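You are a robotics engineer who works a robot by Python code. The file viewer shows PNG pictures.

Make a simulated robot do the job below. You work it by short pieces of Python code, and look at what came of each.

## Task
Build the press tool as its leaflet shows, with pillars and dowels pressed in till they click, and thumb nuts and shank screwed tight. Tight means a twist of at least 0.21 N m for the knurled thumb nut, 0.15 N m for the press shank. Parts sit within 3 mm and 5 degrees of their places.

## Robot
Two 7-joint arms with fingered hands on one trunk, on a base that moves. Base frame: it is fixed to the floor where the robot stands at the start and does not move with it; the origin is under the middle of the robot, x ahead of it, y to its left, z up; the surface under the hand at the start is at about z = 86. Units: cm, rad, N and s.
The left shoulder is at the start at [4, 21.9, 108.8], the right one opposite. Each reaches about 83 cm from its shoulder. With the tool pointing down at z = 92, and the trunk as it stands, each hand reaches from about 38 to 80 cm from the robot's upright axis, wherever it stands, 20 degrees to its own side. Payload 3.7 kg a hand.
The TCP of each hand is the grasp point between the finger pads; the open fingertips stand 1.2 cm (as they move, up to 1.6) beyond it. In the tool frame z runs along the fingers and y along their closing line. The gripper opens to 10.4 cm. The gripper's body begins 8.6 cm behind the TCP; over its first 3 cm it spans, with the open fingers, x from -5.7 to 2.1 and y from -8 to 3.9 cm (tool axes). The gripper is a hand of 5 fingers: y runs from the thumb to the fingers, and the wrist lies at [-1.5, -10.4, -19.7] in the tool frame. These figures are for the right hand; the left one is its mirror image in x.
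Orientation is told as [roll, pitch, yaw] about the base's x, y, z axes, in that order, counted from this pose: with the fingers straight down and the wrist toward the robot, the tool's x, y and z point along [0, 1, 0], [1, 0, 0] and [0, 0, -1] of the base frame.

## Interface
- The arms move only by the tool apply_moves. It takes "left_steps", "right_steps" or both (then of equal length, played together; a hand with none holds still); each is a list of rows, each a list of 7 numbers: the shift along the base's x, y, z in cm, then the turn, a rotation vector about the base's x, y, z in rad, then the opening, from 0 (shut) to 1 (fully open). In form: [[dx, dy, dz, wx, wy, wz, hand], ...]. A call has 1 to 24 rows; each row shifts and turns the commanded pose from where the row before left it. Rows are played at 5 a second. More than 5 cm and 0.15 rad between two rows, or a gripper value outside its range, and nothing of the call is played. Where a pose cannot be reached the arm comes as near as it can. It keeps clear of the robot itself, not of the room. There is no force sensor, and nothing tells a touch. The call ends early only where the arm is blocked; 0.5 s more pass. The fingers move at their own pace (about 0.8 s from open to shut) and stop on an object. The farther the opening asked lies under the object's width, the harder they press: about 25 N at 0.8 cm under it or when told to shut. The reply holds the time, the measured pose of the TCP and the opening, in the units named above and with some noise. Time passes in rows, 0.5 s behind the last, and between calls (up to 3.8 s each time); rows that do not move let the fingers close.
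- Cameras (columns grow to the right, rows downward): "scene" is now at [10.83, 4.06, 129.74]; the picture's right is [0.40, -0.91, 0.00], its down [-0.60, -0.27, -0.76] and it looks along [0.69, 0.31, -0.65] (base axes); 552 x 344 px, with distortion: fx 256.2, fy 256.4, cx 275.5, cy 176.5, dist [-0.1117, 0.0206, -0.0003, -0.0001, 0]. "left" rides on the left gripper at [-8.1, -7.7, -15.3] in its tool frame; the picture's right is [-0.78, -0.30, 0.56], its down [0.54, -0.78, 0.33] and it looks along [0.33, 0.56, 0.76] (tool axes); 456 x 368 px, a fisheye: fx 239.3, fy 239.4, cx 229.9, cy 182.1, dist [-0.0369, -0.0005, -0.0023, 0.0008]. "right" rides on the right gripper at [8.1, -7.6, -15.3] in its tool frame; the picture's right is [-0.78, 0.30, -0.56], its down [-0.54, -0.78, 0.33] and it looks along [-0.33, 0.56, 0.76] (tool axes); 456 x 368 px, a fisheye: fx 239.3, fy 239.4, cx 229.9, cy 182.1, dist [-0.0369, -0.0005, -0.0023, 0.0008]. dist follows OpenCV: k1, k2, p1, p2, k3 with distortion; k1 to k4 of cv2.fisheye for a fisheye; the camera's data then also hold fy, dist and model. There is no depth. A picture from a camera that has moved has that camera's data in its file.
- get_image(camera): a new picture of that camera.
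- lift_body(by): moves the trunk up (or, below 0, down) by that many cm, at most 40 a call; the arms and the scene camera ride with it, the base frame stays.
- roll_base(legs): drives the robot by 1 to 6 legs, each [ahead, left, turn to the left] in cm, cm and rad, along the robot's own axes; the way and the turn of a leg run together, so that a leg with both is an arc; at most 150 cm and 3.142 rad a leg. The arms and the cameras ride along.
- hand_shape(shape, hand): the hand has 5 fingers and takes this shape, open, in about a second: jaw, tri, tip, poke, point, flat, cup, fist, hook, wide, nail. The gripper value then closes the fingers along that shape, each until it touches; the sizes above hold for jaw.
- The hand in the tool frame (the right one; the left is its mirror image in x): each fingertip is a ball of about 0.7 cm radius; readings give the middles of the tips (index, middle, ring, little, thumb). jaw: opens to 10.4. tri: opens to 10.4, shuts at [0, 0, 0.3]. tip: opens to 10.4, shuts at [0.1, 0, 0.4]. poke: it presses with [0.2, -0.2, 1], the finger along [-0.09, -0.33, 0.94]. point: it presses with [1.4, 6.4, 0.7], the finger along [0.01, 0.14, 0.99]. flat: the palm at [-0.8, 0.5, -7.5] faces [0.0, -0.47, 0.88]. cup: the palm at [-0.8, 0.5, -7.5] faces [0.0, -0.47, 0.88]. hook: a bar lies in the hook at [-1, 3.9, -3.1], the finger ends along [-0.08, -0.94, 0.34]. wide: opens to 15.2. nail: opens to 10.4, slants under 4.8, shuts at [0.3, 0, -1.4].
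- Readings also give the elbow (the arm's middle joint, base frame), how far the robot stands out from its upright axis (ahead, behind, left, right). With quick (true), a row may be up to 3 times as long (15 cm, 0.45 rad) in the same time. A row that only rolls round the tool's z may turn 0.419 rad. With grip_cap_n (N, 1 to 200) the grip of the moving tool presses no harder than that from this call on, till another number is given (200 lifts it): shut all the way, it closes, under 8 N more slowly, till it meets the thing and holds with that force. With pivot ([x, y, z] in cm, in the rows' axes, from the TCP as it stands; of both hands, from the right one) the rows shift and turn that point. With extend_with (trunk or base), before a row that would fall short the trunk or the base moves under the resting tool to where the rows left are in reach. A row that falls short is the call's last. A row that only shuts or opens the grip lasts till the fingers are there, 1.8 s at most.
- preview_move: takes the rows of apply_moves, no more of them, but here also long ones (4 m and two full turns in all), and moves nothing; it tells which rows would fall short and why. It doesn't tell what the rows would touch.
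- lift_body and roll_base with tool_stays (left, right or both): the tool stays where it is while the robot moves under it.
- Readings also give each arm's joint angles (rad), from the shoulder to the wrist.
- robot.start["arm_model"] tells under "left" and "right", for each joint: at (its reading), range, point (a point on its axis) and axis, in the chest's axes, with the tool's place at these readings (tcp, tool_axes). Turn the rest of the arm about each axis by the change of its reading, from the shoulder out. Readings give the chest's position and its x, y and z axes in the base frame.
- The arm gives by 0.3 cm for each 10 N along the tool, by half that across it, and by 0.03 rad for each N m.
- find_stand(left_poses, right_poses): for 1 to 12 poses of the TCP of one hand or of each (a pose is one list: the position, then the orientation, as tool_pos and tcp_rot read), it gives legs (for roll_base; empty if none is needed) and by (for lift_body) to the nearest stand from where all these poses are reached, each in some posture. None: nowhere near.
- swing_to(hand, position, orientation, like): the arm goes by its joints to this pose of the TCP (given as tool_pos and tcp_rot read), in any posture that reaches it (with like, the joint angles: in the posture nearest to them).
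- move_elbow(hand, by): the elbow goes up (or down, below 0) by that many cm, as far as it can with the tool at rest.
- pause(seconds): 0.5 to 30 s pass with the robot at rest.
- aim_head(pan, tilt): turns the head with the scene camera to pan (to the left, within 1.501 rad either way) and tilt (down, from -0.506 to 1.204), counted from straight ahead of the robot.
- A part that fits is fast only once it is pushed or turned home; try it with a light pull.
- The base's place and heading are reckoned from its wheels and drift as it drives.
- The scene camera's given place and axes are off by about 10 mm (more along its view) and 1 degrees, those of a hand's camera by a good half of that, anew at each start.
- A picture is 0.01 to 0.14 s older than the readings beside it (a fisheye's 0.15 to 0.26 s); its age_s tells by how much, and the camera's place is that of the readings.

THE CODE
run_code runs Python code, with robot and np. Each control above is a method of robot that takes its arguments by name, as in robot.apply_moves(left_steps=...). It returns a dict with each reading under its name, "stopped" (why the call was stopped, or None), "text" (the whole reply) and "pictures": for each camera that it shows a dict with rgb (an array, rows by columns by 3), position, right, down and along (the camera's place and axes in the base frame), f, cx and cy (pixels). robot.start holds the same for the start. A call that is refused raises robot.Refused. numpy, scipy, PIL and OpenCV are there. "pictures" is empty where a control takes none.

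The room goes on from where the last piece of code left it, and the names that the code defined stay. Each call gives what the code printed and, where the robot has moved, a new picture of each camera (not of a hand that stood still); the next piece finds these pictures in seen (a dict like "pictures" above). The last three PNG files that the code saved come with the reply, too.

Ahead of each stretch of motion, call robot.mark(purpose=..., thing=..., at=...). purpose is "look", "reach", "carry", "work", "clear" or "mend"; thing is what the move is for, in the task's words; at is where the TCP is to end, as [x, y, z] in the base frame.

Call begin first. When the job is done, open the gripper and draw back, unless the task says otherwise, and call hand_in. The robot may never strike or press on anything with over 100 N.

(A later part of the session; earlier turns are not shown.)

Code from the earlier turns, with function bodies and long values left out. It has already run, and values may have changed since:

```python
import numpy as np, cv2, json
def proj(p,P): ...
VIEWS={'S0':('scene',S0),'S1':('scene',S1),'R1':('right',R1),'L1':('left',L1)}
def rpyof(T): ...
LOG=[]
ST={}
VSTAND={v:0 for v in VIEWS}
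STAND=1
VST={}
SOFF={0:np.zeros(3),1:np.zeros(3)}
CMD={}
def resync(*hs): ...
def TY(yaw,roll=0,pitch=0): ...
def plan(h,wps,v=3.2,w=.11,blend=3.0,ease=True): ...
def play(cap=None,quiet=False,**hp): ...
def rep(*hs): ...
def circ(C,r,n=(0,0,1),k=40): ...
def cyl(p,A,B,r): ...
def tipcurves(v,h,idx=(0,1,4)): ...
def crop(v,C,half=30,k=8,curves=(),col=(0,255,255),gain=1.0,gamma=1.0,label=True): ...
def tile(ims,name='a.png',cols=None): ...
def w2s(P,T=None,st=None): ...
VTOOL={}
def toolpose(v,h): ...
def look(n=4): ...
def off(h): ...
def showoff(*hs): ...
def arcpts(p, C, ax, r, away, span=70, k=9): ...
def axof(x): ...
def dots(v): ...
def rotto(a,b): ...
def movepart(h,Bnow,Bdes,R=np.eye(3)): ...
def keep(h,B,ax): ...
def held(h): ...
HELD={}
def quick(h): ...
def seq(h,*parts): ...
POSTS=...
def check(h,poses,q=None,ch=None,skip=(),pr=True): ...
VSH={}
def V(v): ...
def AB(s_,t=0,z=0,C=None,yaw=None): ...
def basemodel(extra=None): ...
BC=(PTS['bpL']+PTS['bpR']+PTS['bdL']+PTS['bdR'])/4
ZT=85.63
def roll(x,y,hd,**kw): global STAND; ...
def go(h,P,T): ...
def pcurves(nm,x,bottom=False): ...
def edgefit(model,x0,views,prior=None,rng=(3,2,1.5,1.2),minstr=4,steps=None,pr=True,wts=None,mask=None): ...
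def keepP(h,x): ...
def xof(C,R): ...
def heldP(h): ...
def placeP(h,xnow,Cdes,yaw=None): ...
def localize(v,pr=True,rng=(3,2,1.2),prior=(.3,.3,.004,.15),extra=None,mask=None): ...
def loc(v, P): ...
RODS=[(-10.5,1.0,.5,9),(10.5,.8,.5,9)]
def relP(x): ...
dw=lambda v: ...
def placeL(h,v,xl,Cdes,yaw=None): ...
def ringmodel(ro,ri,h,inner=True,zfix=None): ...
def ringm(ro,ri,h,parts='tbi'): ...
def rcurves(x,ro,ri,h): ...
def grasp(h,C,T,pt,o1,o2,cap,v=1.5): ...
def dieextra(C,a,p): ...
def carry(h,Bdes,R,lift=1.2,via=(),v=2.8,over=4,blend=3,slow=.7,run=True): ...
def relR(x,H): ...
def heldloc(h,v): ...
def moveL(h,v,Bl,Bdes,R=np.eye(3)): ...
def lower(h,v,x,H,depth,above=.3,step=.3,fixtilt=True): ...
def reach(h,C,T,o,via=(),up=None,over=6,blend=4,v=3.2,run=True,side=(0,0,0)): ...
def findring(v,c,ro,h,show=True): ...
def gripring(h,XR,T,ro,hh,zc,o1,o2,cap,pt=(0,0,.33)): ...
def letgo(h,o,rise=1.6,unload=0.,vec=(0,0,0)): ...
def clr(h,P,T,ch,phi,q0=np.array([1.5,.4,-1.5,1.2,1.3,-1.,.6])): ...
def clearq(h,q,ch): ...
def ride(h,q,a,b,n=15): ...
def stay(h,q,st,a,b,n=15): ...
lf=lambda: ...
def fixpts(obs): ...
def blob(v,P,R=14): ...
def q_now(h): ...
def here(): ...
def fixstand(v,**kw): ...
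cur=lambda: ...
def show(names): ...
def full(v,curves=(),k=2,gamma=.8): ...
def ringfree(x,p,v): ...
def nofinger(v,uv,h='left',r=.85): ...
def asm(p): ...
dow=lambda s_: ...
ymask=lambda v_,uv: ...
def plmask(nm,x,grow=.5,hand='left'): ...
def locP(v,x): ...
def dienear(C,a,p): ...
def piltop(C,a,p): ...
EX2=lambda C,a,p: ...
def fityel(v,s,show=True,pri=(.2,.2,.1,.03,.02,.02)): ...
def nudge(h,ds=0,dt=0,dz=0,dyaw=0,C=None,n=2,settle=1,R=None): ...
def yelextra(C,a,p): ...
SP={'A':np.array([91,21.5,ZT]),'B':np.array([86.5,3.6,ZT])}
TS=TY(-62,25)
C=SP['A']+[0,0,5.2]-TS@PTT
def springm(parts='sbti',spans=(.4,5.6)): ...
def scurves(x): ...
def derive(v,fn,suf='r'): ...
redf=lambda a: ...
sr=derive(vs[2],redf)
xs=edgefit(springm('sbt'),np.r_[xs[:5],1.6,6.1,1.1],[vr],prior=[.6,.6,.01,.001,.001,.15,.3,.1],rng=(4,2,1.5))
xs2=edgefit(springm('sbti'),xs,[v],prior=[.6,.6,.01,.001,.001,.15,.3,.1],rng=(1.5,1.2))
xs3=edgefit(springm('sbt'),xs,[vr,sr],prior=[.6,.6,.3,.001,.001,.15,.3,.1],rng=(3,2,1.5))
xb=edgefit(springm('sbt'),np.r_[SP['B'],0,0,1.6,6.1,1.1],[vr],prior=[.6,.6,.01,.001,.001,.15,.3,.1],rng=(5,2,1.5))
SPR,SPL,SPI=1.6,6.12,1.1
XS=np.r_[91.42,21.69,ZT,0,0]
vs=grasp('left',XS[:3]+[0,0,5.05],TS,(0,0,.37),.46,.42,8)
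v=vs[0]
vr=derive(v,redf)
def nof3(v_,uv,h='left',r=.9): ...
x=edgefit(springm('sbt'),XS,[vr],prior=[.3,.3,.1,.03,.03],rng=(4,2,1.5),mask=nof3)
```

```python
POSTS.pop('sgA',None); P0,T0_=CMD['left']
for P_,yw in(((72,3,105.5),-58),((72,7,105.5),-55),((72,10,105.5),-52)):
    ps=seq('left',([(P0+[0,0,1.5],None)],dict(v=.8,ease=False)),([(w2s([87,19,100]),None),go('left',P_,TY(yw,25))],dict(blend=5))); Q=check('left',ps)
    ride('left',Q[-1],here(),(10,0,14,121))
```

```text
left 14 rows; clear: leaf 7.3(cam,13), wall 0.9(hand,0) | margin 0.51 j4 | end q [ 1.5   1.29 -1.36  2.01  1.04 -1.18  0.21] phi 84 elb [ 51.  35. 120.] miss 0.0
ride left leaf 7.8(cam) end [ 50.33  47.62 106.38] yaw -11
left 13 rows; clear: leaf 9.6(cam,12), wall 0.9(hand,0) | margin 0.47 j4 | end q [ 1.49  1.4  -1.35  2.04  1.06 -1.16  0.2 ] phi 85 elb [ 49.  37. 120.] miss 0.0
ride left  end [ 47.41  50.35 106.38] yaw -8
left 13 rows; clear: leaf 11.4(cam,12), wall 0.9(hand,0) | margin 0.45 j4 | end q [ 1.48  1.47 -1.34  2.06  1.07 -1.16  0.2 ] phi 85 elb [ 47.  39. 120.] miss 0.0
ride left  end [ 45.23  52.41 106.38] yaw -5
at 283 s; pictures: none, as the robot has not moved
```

```python
robot.mark(purpose='carry',thing='red spring onto the right pillar',at=[48.5,22.8,94])
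ps=seq('left',([(P0+[0,0,1.5],None)],dict(v=.8,ease=False)),([(w2s([87,19,100]),None),go('left',(72,2,105.5),TY(-58,25))],dict(blend=5)))
play(left=ps)
def toQ2(extra=None,st=(10,0,14)):
    roll(*st); resync(); SOFF[STAND]=SOFF[10].copy(); k=look(); rep('left'); fixstand('S%d'%k,extra=extra); return k
k=toQ2(yelextra); v='L%d'%k; s='S%d'%k
def fitspring(v,s,pri=(.3,.3,.15,.05,.05),show=True,useS=True):
    B,ax=held('left'); x0=heldloc('left',v) if v in VSH else np.r_[B,ax[:2]/ax[2]]; vr=derive(v,redf); sr=derive(s,redf)
    x=edgefit(springm('sbt'),x0,[vr],prior=pri,rng=(4,2,1.5),mask=nof3); d1=dots(vr); print('own',x[:3]-x0[:3],np.degrees(x[3:5]),'was',np.degrees(x0[3:5]))
    x2=x
    if useS: x2=edgefit(springm('sb',(.4,4.5)),x,[vr,sr],prior=pri,rng=(2,1.5),mask=nof3); print('both',x2[:3]-x0[:3],np.degrees(x2[3:5]))
    ims=[crop(v,x[:3]+[0,0,2.5],(55,45),6,lambda p:scurves(x2)(p)+d1,gamma=.7),crop(s,x[:3]+[0,0,2.5],(25,27),10,lambda p:scurves(x2)(p)+dots(sr),gamma=.7)]
    if show: tile(ims)
    return x,x2,ims
x,x2,_=fitspring(v,s)
```

```text
t286.6 left [72.1, 1.05, 105.62] rpy [ 25.32   0.   -58.33] err [ 0.11 -0.15 -0.07] [ 0.01  0.07 -0.18] w 2.55 elb [51.25, 34.2, 119.91] q [1.45, 1.25, -1.31, 2.0, 1.02, -1.2, 0.22] chestz 120.87
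rolled in 2.6 s None {} at [9.57 0.25] 15.0 stands out [56.5, 31.0, 58.4, 59.8]
t289.2 left [50.18, 46.82, 105.55] rpy [ 25.44   0.06 -10.6 ] err [0. 0. 0.] [0. 0. 0.] w 2.52 elb [11.81, 53.32, 119.96] q [1.44, 1.25, -1.31, 2.0, 1.02, -1.2, 0.22] chestz 120.86
localize S90 [ 0.08 -0.05 -0.01] -0.15 deg n 187 sd [0.01 0.01 0.01]
localize S90 [ 0.01 -0.02 -0.  ] 0.04 deg n 187 sd [0.01 0.01 0.01]
stand 12 [ 0.15 -0.11] -0.46085305204688404
edgefit L90r n44 med0.20 sd [0.026, 0.03, 0.051, 0.015, 0.015]
own [ 0.07  0.43 -0.11] [ 1.27 -2.94] was [1.32 0.61]
edgefit L90r n39 med0.20 S90r n43 med0.29 sd [0.048, 0.06, 0.068, 0.023, 0.023]
both [ 0.05  0.44 -0.18] [ 3.21 -1.24]
at 289 s; pictures: scene, right, left, a.png
```

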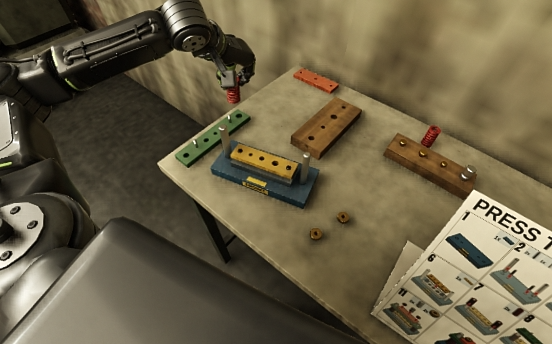

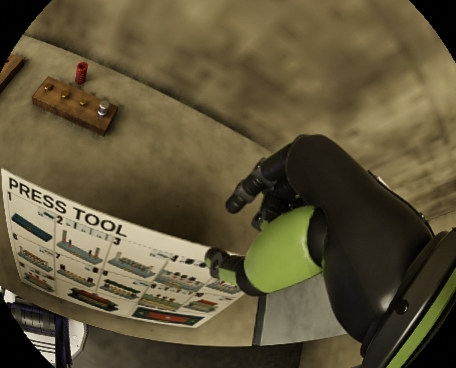

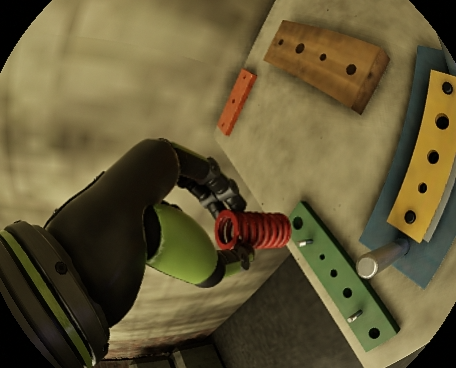

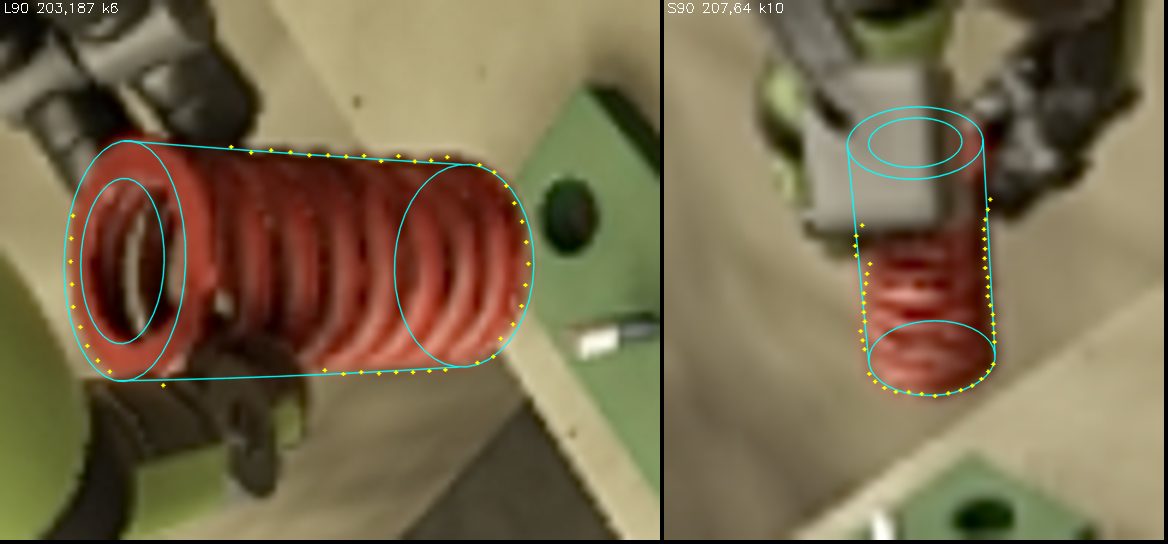

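```python
def springm2(x,p,v_):
    if v_[-1]=='r': return springm('sbt')(x,p,v_) if v_[0]=='L' else springm('sb',(.4,3.5))(x,p,v_)
    B=x[:3]; ax=axof(x); d=p['position']-B; d=d-ax*(d@ax); d/=np.linalg.norm(d)
    return [circ(B+ax*SPL,SPI,ax,k=25)[:-1]]
def fitspring(v,s,pri=(.5,.5,.3,.15,.15),show=True,useS=True,x0=None):
    B,ax=held('left'); xh=heldloc('left',v) if v in VSH else np.r_[B,ax[:2]/ax[2]]; x0=xh if x0 is None else x0; vr=derive(v,redf); sr=derive(s,redf)
    x=edgefit(springm2,x0,[vr,v],prior=pri,rng=(3,2,1.5),mask=nof3); d1=dots(vr)+dots(v); print('own',x[:3]-xh[:3],np.degrees(x[3:5]),'was',np.degrees(xh[3:5]))
    x2=x
    if useS: x2=edgefit(springm2,x,[vr,v,sr],prior=pri,rng=(2,1.5),mask=nof3); print('both',x2[:3]-xh[:3],np.degrees(x2[3:5]))
    ims=[crop(v,x[:3]+[0,0,2.5],(55,45),6,lambda p:scurves(x2)(p)+d1,gamma=.7),crop(s,x[:3]+[0,0,2.5],(25,27),10,lambda p:scurves(x2)(p)+dots(sr),gamma=.7)]
    if show: tile(ims)
    return x,x2,ims
x0=x.copy(); dv=V(v)['position']-x[:3]; dv[2]=0; dv/=np.linalg.norm(dv); x0[3:5]+=.1*dv[:2]; x0[:3]-=.45*dv
x,x2,_=fitspring(v,s,x0=x0)
```

```text
edgefit L90r n44 med0.24 L90 n18 med0.45 sd [0.025, 0.03, 0.037, 0.005, 0.005]
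own [ 0.08  0.47 -0.09] [ 0.32 -4.54] was [1.32 0.61]
edgefit L90r n44 med0.30 L90 n18 med0.45 S90r n45 med0.29 sd [0.026, 0.032, 0.04, 0.005, 0.005]
both [ 0.09  0.49 -0.13] [ 0.62 -4.24]
at 289 s; pictures: a.png
```

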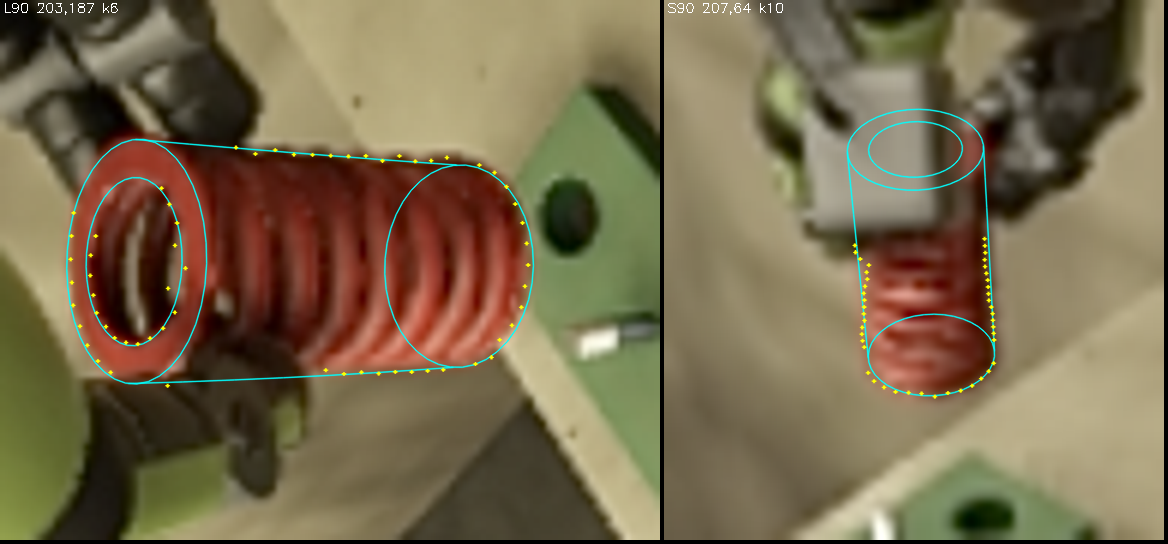

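```python
keep('left',x2[:3],axof(x2)); B,ax=held('left'); HP=AB(10.5,0,10.25)
P,Tc=movepart('left',B,HP+[0,0,.75],rotto(ax,[0,0,1])); print(np.degrees(rpyof(Tc)))
ps=plan('left',[(P+[1.5,6,1.2],Tc),(P+[0,0,.7],Tc),(P,Tc)],v=2.8,blend=2); ps+=ps[-1:]; check('left',ps)
play(left=ps); k=look(); showoff('left'); v='L%d'%k; s='S%d'%k
def spmask(x,grow=.3):
    def m(v_,uv):
        p=V(v_); pts=np.vstack([circ(x[:3],SPR+grow,axof(x),12),circ(x[:3]+axof(x)*SPL,SPR+grow,axof(x),12)]); hull=cv2.convexHull(proj(p,pts).astype(np.float32))
        return np.array([cv2.pointPolygonTest(hull,(float(a),float(b)),False)<0 for a,b in uv])
    return m
def hx(): B,ax=held('left'); return np.r_[B,ax[:2]/ax[2]]
localize(v,extra=yelextra,mask=spmask(hx())); localize(s,extra=yelextra,mask=spmask(hx()))
x,x2,ims=fitspring(v,s,show=False); print(relR(x,HP),relR(x2,HP))
pil=lambda s_,r: (lambda p: cyl(p,AB(s_,0,0),AB(s_,0,10.25),r))
tile(ims+[full(v,lambda p:basemodel(yelextra)(np.zeros(3),p,v),k=1),crop(s,HP,(30,35),7,lambda p:pil(10.5,.8)(p)+scurves(x2)(p)[:1],gamma=.7)],cols=2)
```

```text
[ 21.41  -1.36 -10.55]
left 12 rows; clear: leaf 16.5(cam,11) | margin 0.21 j4 | end q [ 1.49  0.7  -1.37  2.3   0.86 -1.7   0.93] phi 83 elb [ 28.  47. 119.] miss 0.0
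t291.8 left [48.2, 22.49, 105.27] rpy [ 21.6   -1.32 -10.54] err [ 0.03 -0.06  0.13] [0.2  0.01 0.01] w 2.39 elb [28.34, 46.46, 119.02] q [1.48, 0.69, -1.35, 2.3, 0.87, -1.73, 0.92] chestz 120.8
left cam-derived [ 48.21  22.68 105.19] [ 21.65  -1.28 -10.52] minus cmd [0.03 0.12 0.05] [0.26 0.04 0.04]
localize L91 [0.07 0.2  0.03] 0.17 deg n 182 sd [0.01 0.02 0.02]
localize S91 [ 0.   -0.   -0.02] 0.00 deg n 187 sd [0.03 0.04 0.06]
edgefit L91r n43 med0.18 L91 n19 med0.26 sd [0.027, 0.027, 0.044, 0.005, 0.006]
own [ 0.09  0.17 -0.15] [ 0.11 -0.27] was [ 0.14 -0.31]
edgefit L91r n43 med0.22 L91 n19 med0.45 S91r n41 med0.20 sd [0.022, 0.02, 0.033, 0.004, 0.006]
both [ 0.03  0.09 -0.03] [-0.21 -0.72]
('s -0.12 t -0.09 z 0.70 tilt', array([ 0.11, -0.27])) ('s -0.07 t -0.18 z 0.82 tilt', array([-0.21, -0.72]))
at 292 s; pictures: scene, left, a.png
```

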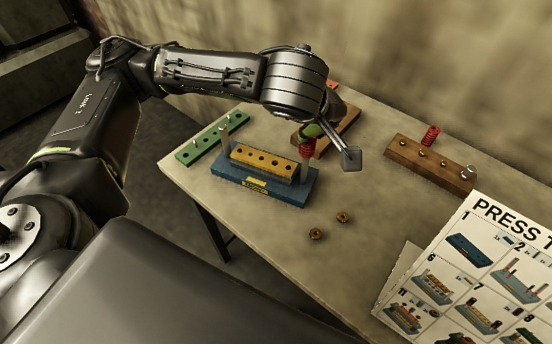

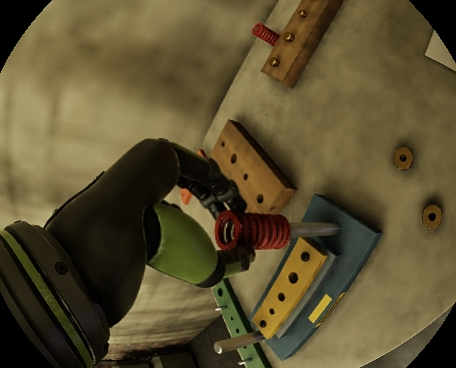

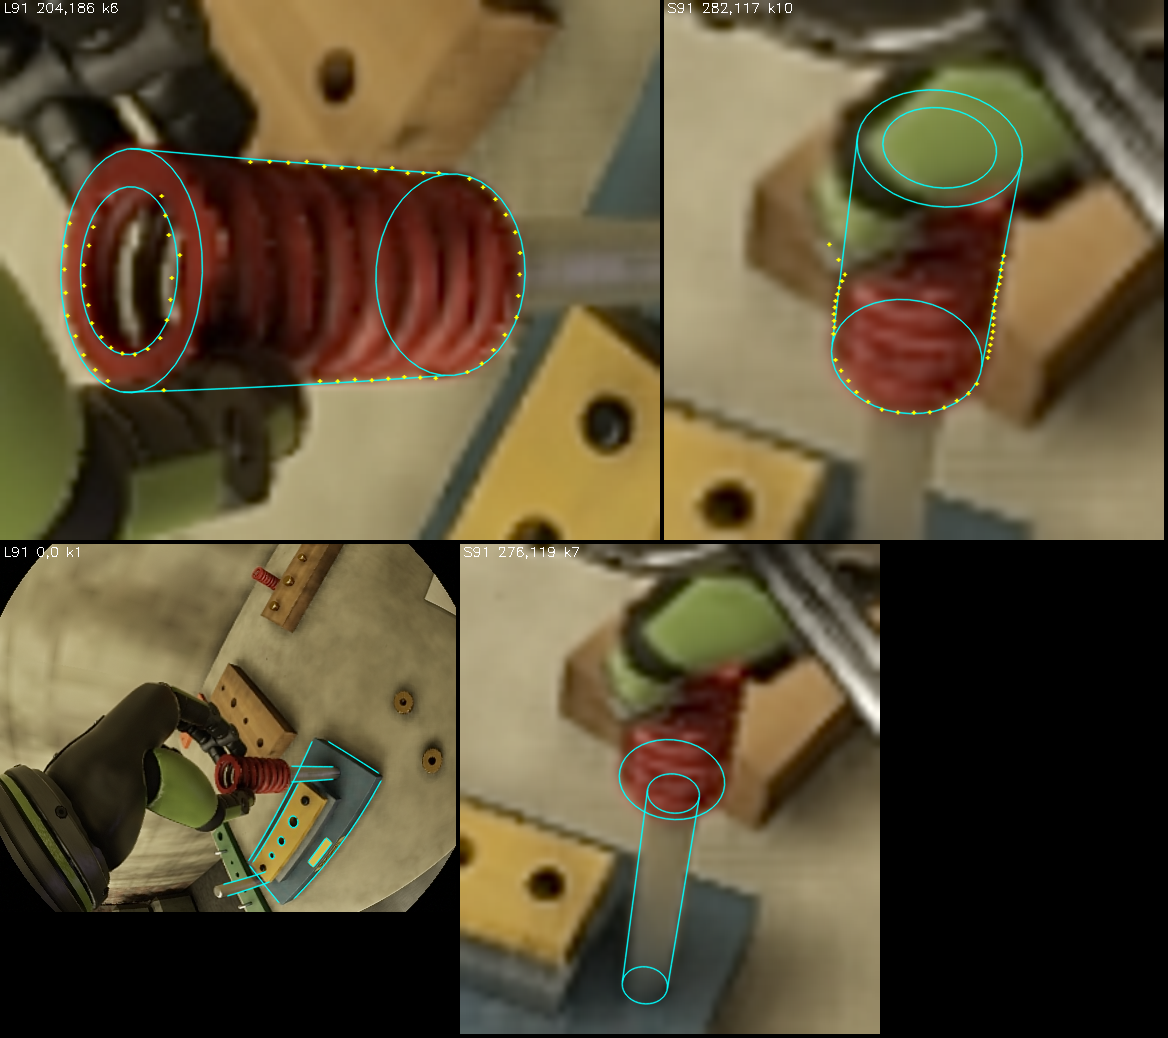

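```python
xm=(x+x2)/2
vs=lower('left',v,xm,HP,1.2,above=.3,step=.5,fixtilt=False); v,s=vs[0],vs[2]
localize(v,extra=yelextra,mask=spmask(hx())); localize(s,extra=yelextra,mask=spmask(hx()))
x,x2,ims=fitspring(v,s,show=False); print(relR(x,HP),relR(x2,HP))
if x2[2]-HP[2]<-.9 and np.abs(x2[3:5]).max()<.06:
    P,T=CMD['left']; dz=x2[2]-BC[2]-.9
    ps=plan('left',[(P-[0,0,dz],T)],v=1.6); play(left=ps+ps[-1:]); k=look(); showoff('left'); v='L%d'%k; s='S%d'%k
    localize(v,extra=yelextra,mask=spmask(hx())); localize(s,extra=yelextra,mask=spmask(hx()))
    x,x2,ims=fitspring(v,s,show=False); H0=AB(10.5,0,0); print(relR(x,H0),relR(x2,H0))
tile(ims)
```

```text
t293.3 left [48.37, 22.4, 103.26] rpy [ 21.37  -1.55 -10.54] err [ 0.04 -0.1   0.08] [-0.07 -0.17  0.  ] w 2.39 elb [28.14, 46.63, 118.28] q [1.44, 0.7, -1.4, 2.3, 0.79, -1.68, 0.94] chestz 121.05
left tri [[-0.87, 1.75, 0.43], [0.83, 1.87, 0.42], [2.47, -0.56, -6.57], [3.68, -0.49, -7.03], [0.02, -2.12, 0.36]]
give [ 0.17 -0.03 -0.12]
localize L92 [0.09 0.19 0.15] 0.02 deg n 178 sd [0.01 0.02 0.02]
localize S92 [ 0.08  0.07 -0.13] 0.02 deg n 184 sd [0.04 0.04 0.06]
edgefit L92r n43 med0.25 L92 n19 med0.37 sd [0.029, 0.028, 0.045, 0.005, 0.006]
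own [ 0.03  0.05 -0.08] [0.17 0.06] was [-0.18 -0.23]
edgefit L92r n43 med0.28 L92 n19 med0.81 S92r n40 med0.11 sd [0.024, 0.02, 0.033, 0.004, 0.006]
both [-0.07 -0.06  0.14] [-0.48 -1.18]
('s 0.05 t 0.22 z -1.52 tilt', array([0.17, 0.06])) ('s 0.13 t 0.09 z -1.31 tilt', array([-0.48, -1.18]))
t295.2 left [48.47, 22.51, 95.26] rpy [ 21.37  -1.55 -10.54] err [0.14 0.01 0.12] [-0.07 -0.17  0.  ] w 2.39 elb [26.83, 47.0, 113.9] q [1.3, 0.71, -1.54, 2.28, 0.56, -1.58, 0.99] chestz 120.65
left cam-derived [48.55 22.77 95.09] [ 21.37  -1.54 -10.49] minus cmd [ 0.22  0.27 -0.05] [-0.07 -0.17  0.05]
localize L93 [ 0.16  0.21 -0.14] 0.10 deg n 144 sd [0.01 0.02 0.02]
localize S93 [ 0.01 -0.03  0.07] -0.15 deg n 156 sd [0.04 0.05 0.08]
edgefit L93r n44 med0.23 L93 n17 med0.27 sd [0.03, 0.03, 0.05, 0.005, 0.006]
own [-0.02  0.05 -0.09] [ 0.05 -0.36] was [-0.25 -0.16]
edgefit L93r n43 med0.26 L93 n17 med0.26 S93r n40 med0.19 sd [0.026, 0.023, 0.04, 0.004, 0.006]
both [-0.06  0.02 -0.06] [ 0.12 -0.45]
('s -0.13 t 0.15 z 0.98 tilt', array([ 0.05, -0.36])) ('s -0.11 t 0.11 z 1.01 tilt', array([ 0.12, -0.45]))
at 295 s; pictures: scene, left, a.png
```

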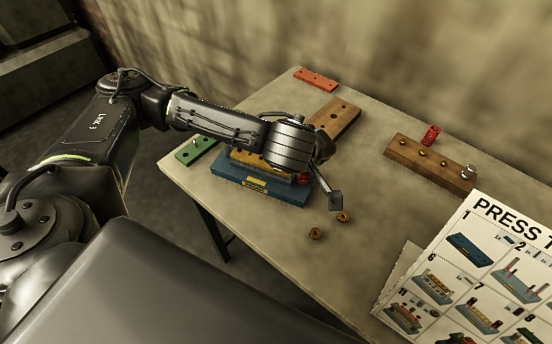

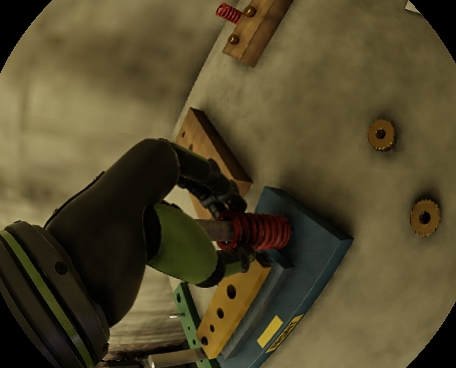

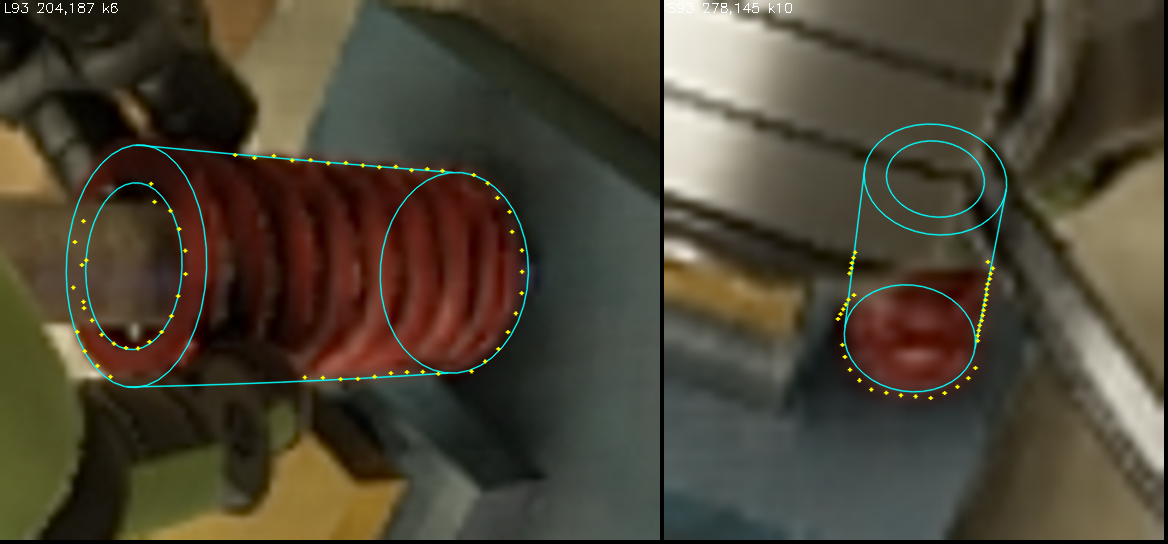

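```python
RP=go('left',(54,43,103),TY(-8,0))
P,T=CMD['left']; dd=AB(.08,-.1)-BC; e0=off('left')[0].copy()
play(left=[(P+dd*min(1,i+1)-[0,0,z],T,0.) for i,z in enumerate((.35,.7,.92))],quiet=True); quick('left'); print('give',off('left')[0]-e0)
robot.mark(purpose='clear',thing='red spring on the right pillar',at=[54,43,103])
P,T=CMD['left']
ps=seq('left',[(P,T,.36),(P,T,.44)],([(P+[0,0,7.5],T,.45),(P+[3,6,9.5],None,.46),RP+(.47,)],dict(v=3,blend=2)))
check('left',ps); play(left=ps); k=look(); v='L%d'%k; s='S%d'%k
x0=np.r_[AB(10.5,0,0),0,0]
RODS[:]=[(-10.5,1.,.5,9),(10.5,.8,7,9.7)]
localize(v,extra=yelextra,mask=spmask(x0)); localize(s,extra=yelextra,mask=spmask(x0))
vr=derive(v,redf); sr=derive(s,redf)
x=edgefit(springm('sbt'),x0,[vr,sr],prior=[.3,.3,.3,.05,.05],rng=(3,2,1.5)); print(relR(x,x0[:3]))
tile([crop(v,x[:3]+[0,0,4],(35,45),6,lambda p:scurves(x)(p),gamma=.7),crop(s,x[:3]+[0,0,4],(25,27),10,lambda p:scurves(x)(p),gamma=.7)])
```

```text
give [ 0.09 -0.05  0.8 ]
left 14 rows; clear: leaf 13.6(cam,1), pilR -0.9(hand,0) | margin 0.21 j4 | end q [ 1.38  1.15 -1.25  1.73  1.39 -1.09  0.2 ] phi 81 elb [ 15.  53. 119.] miss 0.0
t300.2 left [53.54, 42.96, 103.4] rpy [ 0.11 -0.06 -7.68] err [0.06 0.09 0.35] [ 0.04 -0.24 -0.09] w 4.66 elb [15.12, 53.01, 118.68] q [1.34, 1.14, -1.21, 1.74, 1.38, -1.1, 0.2] chestz 121.01
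localize L94 [0.11 0.03 0.  ] 0.14 deg n 165 sd [0.01 0.01 0.03]
localize S94 [ 0.01  0.02 -0.03] 0.06 deg n 176 sd [0.04 0.04 0.06]
edgefit L94r n55 med0.34 S94r n58 med0.28 sd [0.021, 0.03, 0.03, 0.005, 0.008]
('s -0.24 t -0.01 z -0.09 tilt', array([ 2.46, -2.37]))
at 300 s; pictures: scene, left, a.png
```

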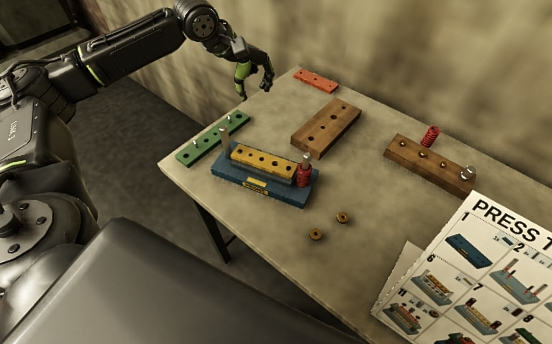

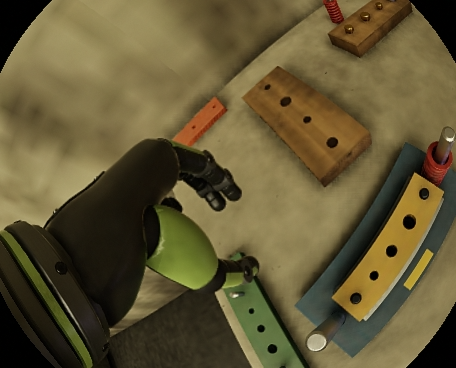

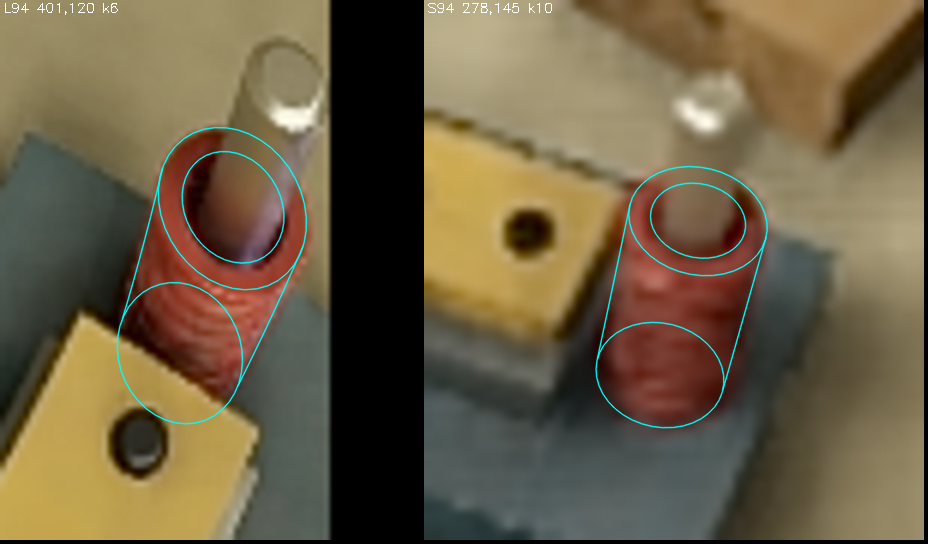

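```python
x=edgefit(springm('st',(3,5.6)),x0,[vr,sr],prior=[.3,.3,.05,.001,.001],rng=(3,2,1.5)); print(relR(x,x0[:3])); XSR=x.copy()
ride('left',np.array(ST['left_joint angles']),here(),(10,0,-27,121))
robot.mark(purpose='reach',thing='second red spring',at=[86.6,3.8,91])
roll(10,0,-27); resync(); SOFF[STAND]=SOFF[9]*.85+SOFF[10]*.15
k=look(); rep('left'); s='S%d'%k
XS=np.r_[86.6,3.8,ZT,0,0]; TS=TY(-42,0)
vs=reach('left',XS[:3]+[-.5,0,9.3],TS,.47,over=3,side=(-4,0,0)); v=vs[0]; vr=derive(v,redf)
x=edgefit(springm('sbt'),XS,[vr],prior=[.6,.6,.01,.001,.001],rng=(7,4,2,1.5)); print(x)
x=edgefit(springm2,x,[vr,v],prior=[.6,.6,.1,.001,.001],rng=(2,1.5)); print(x)
tile([crop(v,x[:3]+[0,0,5],(65,55),6,lambda p:scurves(x)(p)+dots(vr)+dots(v)+tipcurves(v,'left'),gamma=.7)])
```

```text
edgefit L94r n43 med0.30 S94r n45 med0.27 sd [0.011, 0.016, 0.029, 0.001, 0.001]
('s -0.02 t 0.12 z 0.00 tilt', array([ 0., -0.]))
ride left  end [ 71.37   3.58 103.47] yaw -49
rolled in 2.4 s None {} at [ 9.5  -0.02] -27.9 stands out [60.0, 30.9, 57.1, 59.8]
t302.6 left [71.59, 2.33, 103.28] rpy [  0.23  -0.11 -49.73] err [0. 0. 0.] [0. 0. 0.] w 4.66 elb [49.57, 35.42, 118.45] q [1.34, 1.14, -1.21, 1.74, 1.38, -1.1, 0.2] chestz 120.97
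left 8 rows; clear: leaf 13.0(cam,0), wall 3.4(hand,7) | margin 0.81 j4 | end q [ 1.29  0.81 -1.22  0.95  1.44 -0.94 -0.19] phi 78 elb [ 54.  26. 115.] miss 0.0
t305.2 left [85.97, 2.89, 95.18] rpy [  0.06   0.   -42.4 ] err [-0.03 -0.32  0.02] [ 0.03 -0.04 -0.1 ] w 4.88 elb [53.74, 25.92, 114.84] q [1.27, 0.81, -1.18, 0.96, 1.41, -0.95, -0.18] chestz 120.96
left tri [[-0.87, 3.11, 0.37], [0.83, 3.19, 0.4], [2.5, -0.7, -5.51], [3.58, -0.79, -6.26], [0.0, -3.32, 0.31]]
left cam-derived [86.17  3.12 94.85] [  0.13  -0.   -42.43] minus cmd [ 0.16 -0.09 -0.31] [ 0.08 -0.08 -0.13]
edgefit L96r n58 med0.20 sd [0.013, 0.007, 0.01, 0.001, 0.001]
[86.6   3.46 85.63  0.   -0.  ]
edgefit L96r n58 med0.19 L96 n24 med0.45 sd [0.026, 0.007, 0.048, 0.001, 0.001]
[86.57  3.46 85.64  0.   -0.  ]
at 305 s; pictures: scene, right, left, a.png
```

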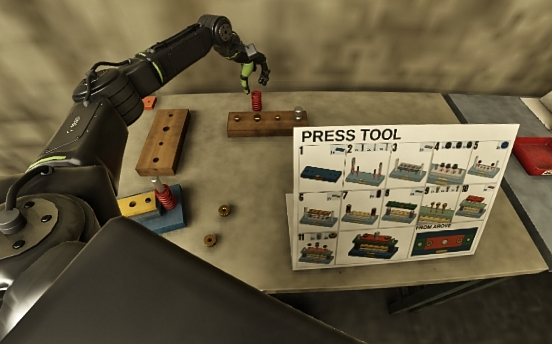

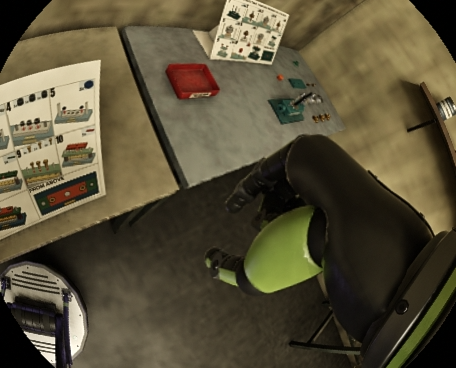

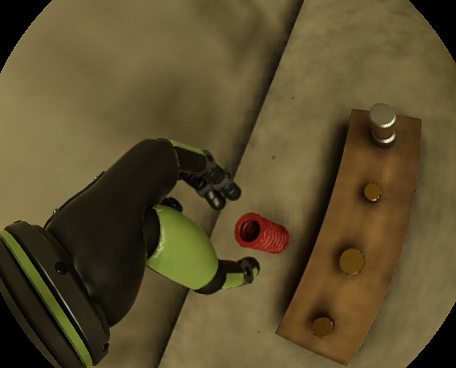

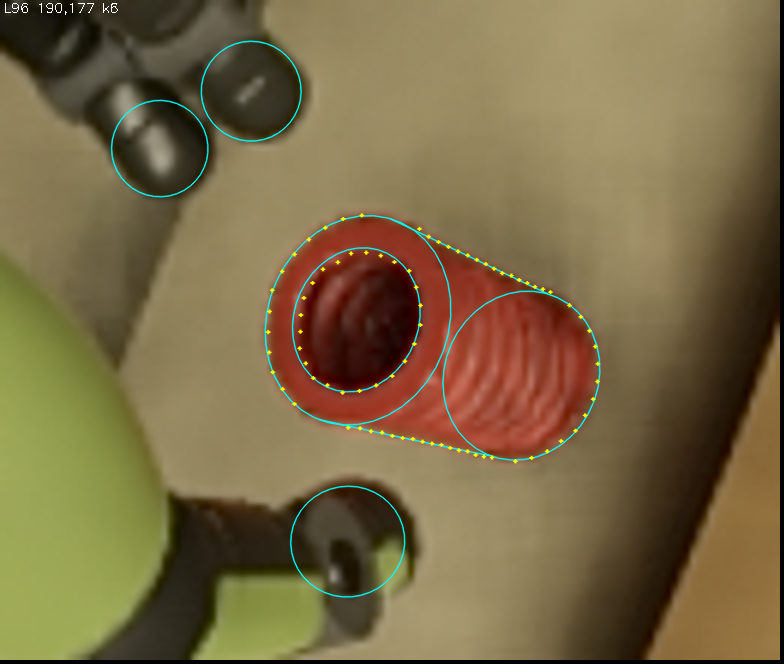

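```python
XS=x.copy(); XS[2]=ZT
vs=grasp('left',XS[:3]+[0,0,5.0],TS,(0,0,.37),.46,.42,9); v=vs[0]; vr=derive(v,redf)
x=edgefit(springm2,XS,[vr,v],prior=[.3,.3,.1,.03,.03],rng=(4,2,1.5),mask=nof3); print(x[:3]-XS[:3],np.degrees(x[3:5]))
keep('left',x[:3],axof(x)); print(HELD['left'])
tile([crop(v,x[:3]+[0,0,3.5],(55,45),7,lambda p:scurves(x)(p)+dots(vr)+dots(v),gamma=.7),crop(vs[2],x[:3]+[0,0,3.5],(25,25),10,lambda p:scurves(x)(p),gamma=.7)])
POSTS.pop('sgB',None); P0,T0_=CMD['left']
ps=seq('left',([(P0+[0,0,1.5],None)],dict(v=.8,ease=False)),([(w2s([84.5,3.5,100]),None),go('left',(72,2,105.5),TY(-45,0))],dict(blend=5))); Q=check('left',ps)
ride('left',Q[-1],here(),(10,0,14,121));
```

```text
t307.6 left [86.44, 2.87, 91.3] rpy [  0.06   0.   -42.4 ] err [ 0.01 -0.07 -0.01] [ 0.12 -0.12 -0.25] w 2.55 elb [53.59, 24.79, 113.38] q [1.21, 0.76, -1.17, 0.88, 1.42, -0.88, -0.24] chestz 120.96
left tri [[-0.87, 1.54, 0.38], [0.88, 2.0, 0.37], [2.54, -0.7, -5.69], [3.59, -0.77, -6.3], [0.0, -2.15, 0.24]]
left cam-derived [86.49  2.72 91.07] [  0.16  -0.03 -42.37] minus cmd [ 0.05 -0.21 -0.25] [ 0.18 -0.21 -0.23]
edgefit L97r n34 med0.19 L97 n21 med0.28 sd [0.028, 0.012, 0.052, 0.004, 0.003]
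[-0.11  0.23  0.02] [-0.56  0.02]
(array([ 0.25, -0.25,  5.41]), array([-0.  , -0.01, -1.  ]))
left 11 rows; clear: leaf 13.6(cam,10), wall 3.0(hand,1) | margin 0.78 j4 | end q [ 1.37  1.11 -1.16  1.74  1.33 -1.19  0.31] phi 77 elb [ 51.  34. 119.] miss 0.0
ride left  end [ 54.96  42.85 105.88] yaw -4
at 308 s; pictures: scene, left, a.png
```

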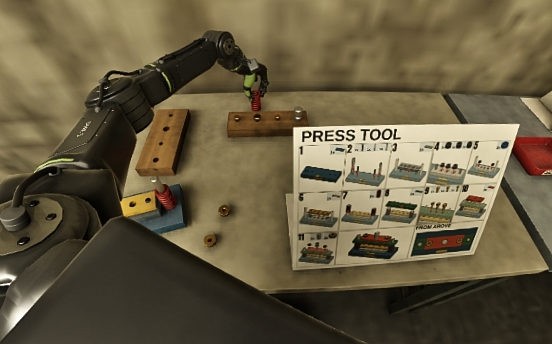

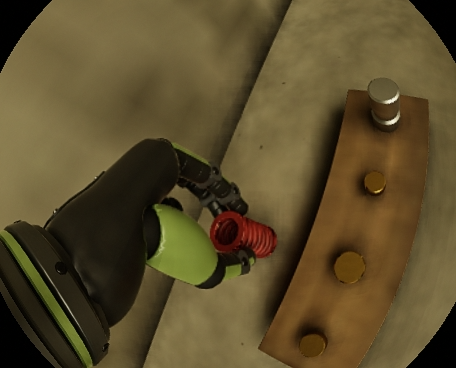

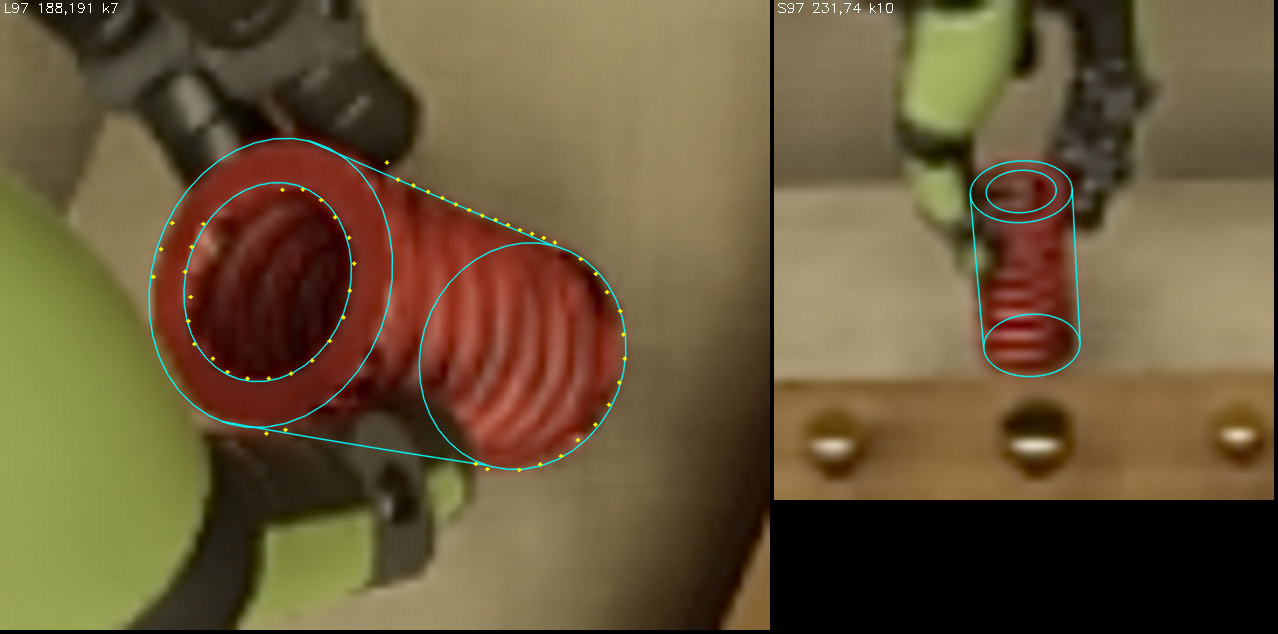

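```python
robot.mark(purpose='carry',thing='second red spring onto the left pillar',at=[42.6,43,94])
play(left=ps)
k=toQ2(yelextra); v='L%d'%k; s='S%d'%k
x,x2,_=fitspring(v,s)
```

```text
t310.1 left [72.0, 1.36, 105.61] rpy [ -0.11  -0.11 -44.98] err [ 0.03 -0.31 -0.14] [ 0.02 -0.21  0.07] w 2.41 elb [50.37, 34.21, 119.19] q [1.41, 1.11, -1.21, 1.74, 1.34, -1.18, 0.32] chestz 120.94
rolled in 2.5 s None {} at [10.6  -0.12] 14.9 stands out [59.9, 31.0, 56.6, 59.8]
t312.6 left [55.27, 42.35, 105.71] rpy [-0.11 -0.06 -2.98] err [0. 0. 0.] [0. 0. 0.] w 2.42 elb [17.44, 52.22, 118.92] q [1.41, 1.11, -1.21, 1.74, 1.34, -1.18, 0.32] chestz 120.79
localize S98 [-0.    0.01 -0.  ] 0.12 deg n 187 sd [0.01 0.01 0.01]
localize S98 [ 0.01 -0.01  0.  ] -0.03 deg n 186 sd [0.01 0.01 0.01]
stand 14 [ 0.2 -0.2] -0.6657501348554529
edgefit L98r n35 med0.19 L98 n19 med0.11 sd [0.026, 0.022, 0.067, 0.003, 0.004]
own [ 0.08  0.2  -0.27] [0.82 0.8 ] was [-0.41  0.  ]
edgefit L98r n35 med0.21 L98 n19 med0.11 S98r n45 med0.29 sd [0.022, 0.019, 0.046, 0.003, 0.003]
both [ 0.06  0.2  -0.24] [0.82 0.65]
at 313 s; pictures: scene, right, left, a.png
```

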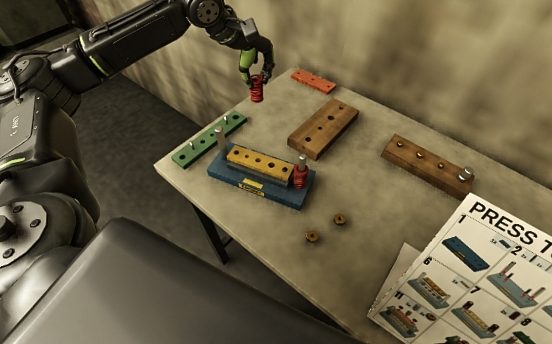

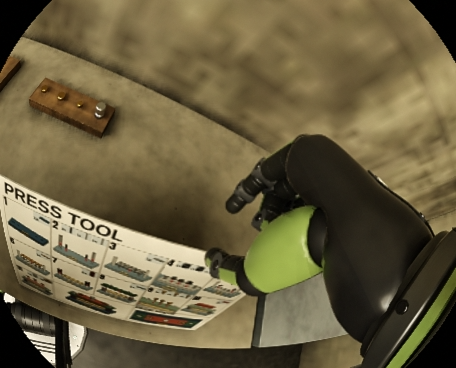

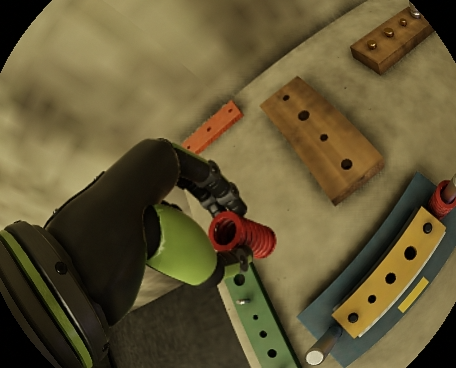

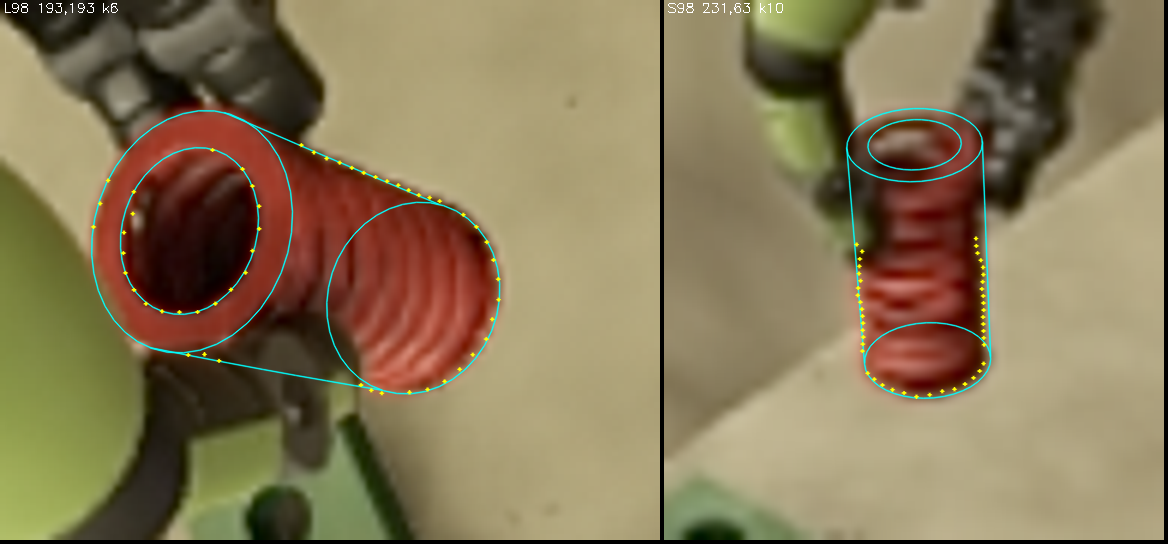

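```python
B,ax=held('left'); keep('left',(x2[:3]+B)/2,axof(x2)); B,ax=held('left'); HP=AB(-10.5,0,10.25)
P,Tc=movepart('left',B,HP+[0,0,.7],rotto(ax,[0,0,1])); print(np.degrees(rpyof(Tc)))
ps=plan('left',[(P+[0,0,.8],Tc),(P,Tc)],v=2.8,blend=2); ps+=ps[-1:]; check('left',ps)
play(left=ps); k=look(); showoff('left'); v='L%d'%k; s='S%d'%k
def both(*ms): return lambda v_,uv: np.logical_and.reduce([m(v_,uv) for m in ms])
localize(v,extra=yelextra,mask=both(spmask(hx()),spmask(XSR))); localize(s,extra=yelextra,mask=both(spmask(hx()),spmask(XSR)))
x,x2,ims=fitspring(v,s,pri=(.3,.3,.08,.1,.1),show=False); print(relR(x,HP),relR(x2,HP))
tile(ims+[full(v,lambda p:basemodel(yelextra)(np.zeros(3),p,v),k=1),crop(s,HP,(30,35),7,lambda p:pil(-10.5,1.)(p)+scurves(x2)(p)[:1],gamma=.7)],cols=2)
```

```text
[ 0.58 -0.84 -2.99]
left 8 rows; clear: leaf 37.0(cam,0) | margin 0.35 j4 | end q [ 1.34  1.55 -1.2   2.16  1.42 -1.06  0.35] phi 86 elb [  4.  53. 121.] miss 0.0
t314.3 left [42.22, 42.71, 104.99] rpy [ 0.52 -0.69 -2.75] err [-0.02  0.03  0.02] [-0.06  0.15  0.23] w 2.11 elb [3.67, 52.95, 120.85] q [1.31, 1.55, -1.17, 2.16, 1.42, -1.07, 0.36] chestz 120.86
left cam-derived [ 42.31  42.63 104.91] [ 0.49 -0.76 -2.8 ] minus cmd [ 0.06 -0.05 -0.06] [-0.09  0.09  0.18]
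localize L99 [ 0.24 -0.08  0.09] 0.01 deg n 169 sd [0.01 0.01 0.03]
localize S99 [ 0.03  0.06 -0.06] 0.06 deg n 174 sd [0.04 0.04 0.06]
edgefit L99r n34 med0.32 L99 n19 med0.21 sd [0.027, 0.021, 0.057, 0.003, 0.004]
own [ 0.11  0.13 -0.07] [-1.11 -1.38] was [0.03 0.03]
edgefit L99r n35 med0.31 L99 n19 med0.29 S99r n45 med0.29 sd [0.021, 0.02, 0.045, 0.003, 0.004]
both [0.07 0.12 0.03] [-1.22 -1.73]
('s -0.17 t -0.08 z 0.56 tilt', array([-1.11, -1.38])) ('s -0.17 t -0.12 z 0.66 tilt', array([-1.22, -1.73]))
at 314 s; pictures: scene, left, a.png
```

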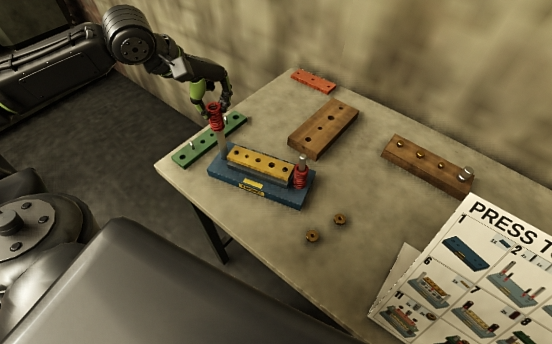

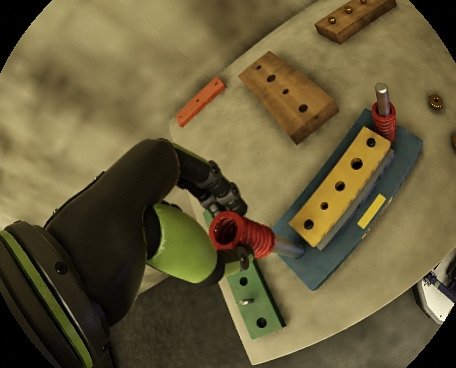

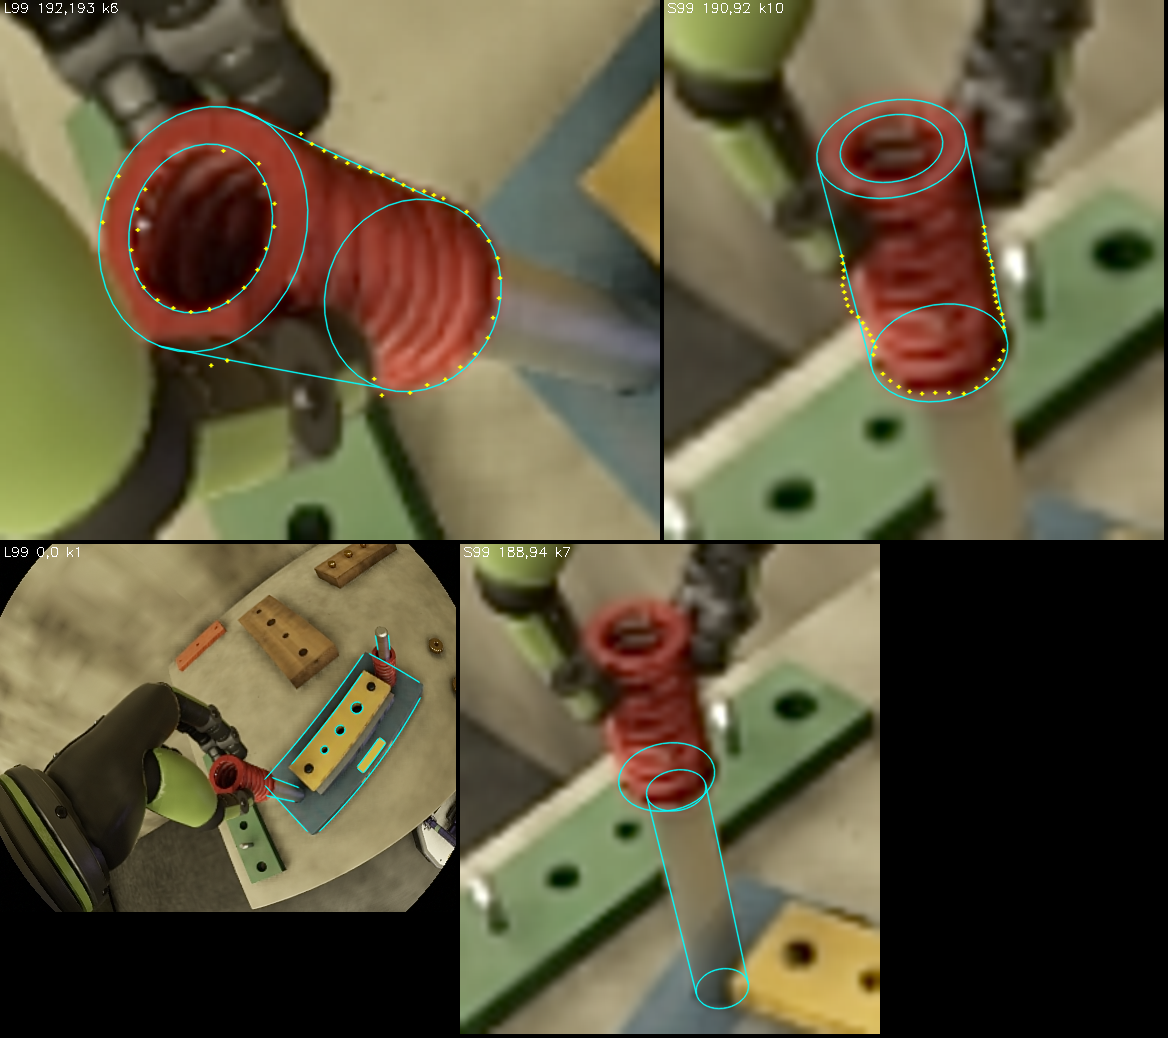

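```python
for L in LOG[-6:]: print(L['t'],L['left_grip_width'],[L['left_fingertips'][i] for i in(0,1,4)])
tile([crop(vv,(235,235),(45,45),5,gamma=.6) for vv in('L97','L98','L99')])
```

```text
302.6 4.66 [[-0.87, 3.11, 0.37], [0.81, 3.15, 0.45], [-0.01, -3.23, 0.29]]
305.2 4.88 [[-0.87, 3.11, 0.37], [0.83, 3.19, 0.4], [0.0, -3.32, 0.31]]
307.6 2.55 [[-0.87, 1.54, 0.38], [0.88, 2.0, 0.37], [0.0, -2.15, 0.24]]
310.1 2.41 [[-0.92, 1.49, 0.37], [0.88, 2.0, 0.37], [-0.02, -2.12, 0.33]]
312.6 2.42 [[-0.74, 1.48, 0.46], [0.97, 1.83, 0.36], [0.17, -2.16, 0.32]]
314.3 2.11 [[-0.87, 1.53, 0.38], [0.97, 1.83, 0.36], [0.05, -2.05, 0.26]]
at 314 s; pictures: a.png
```

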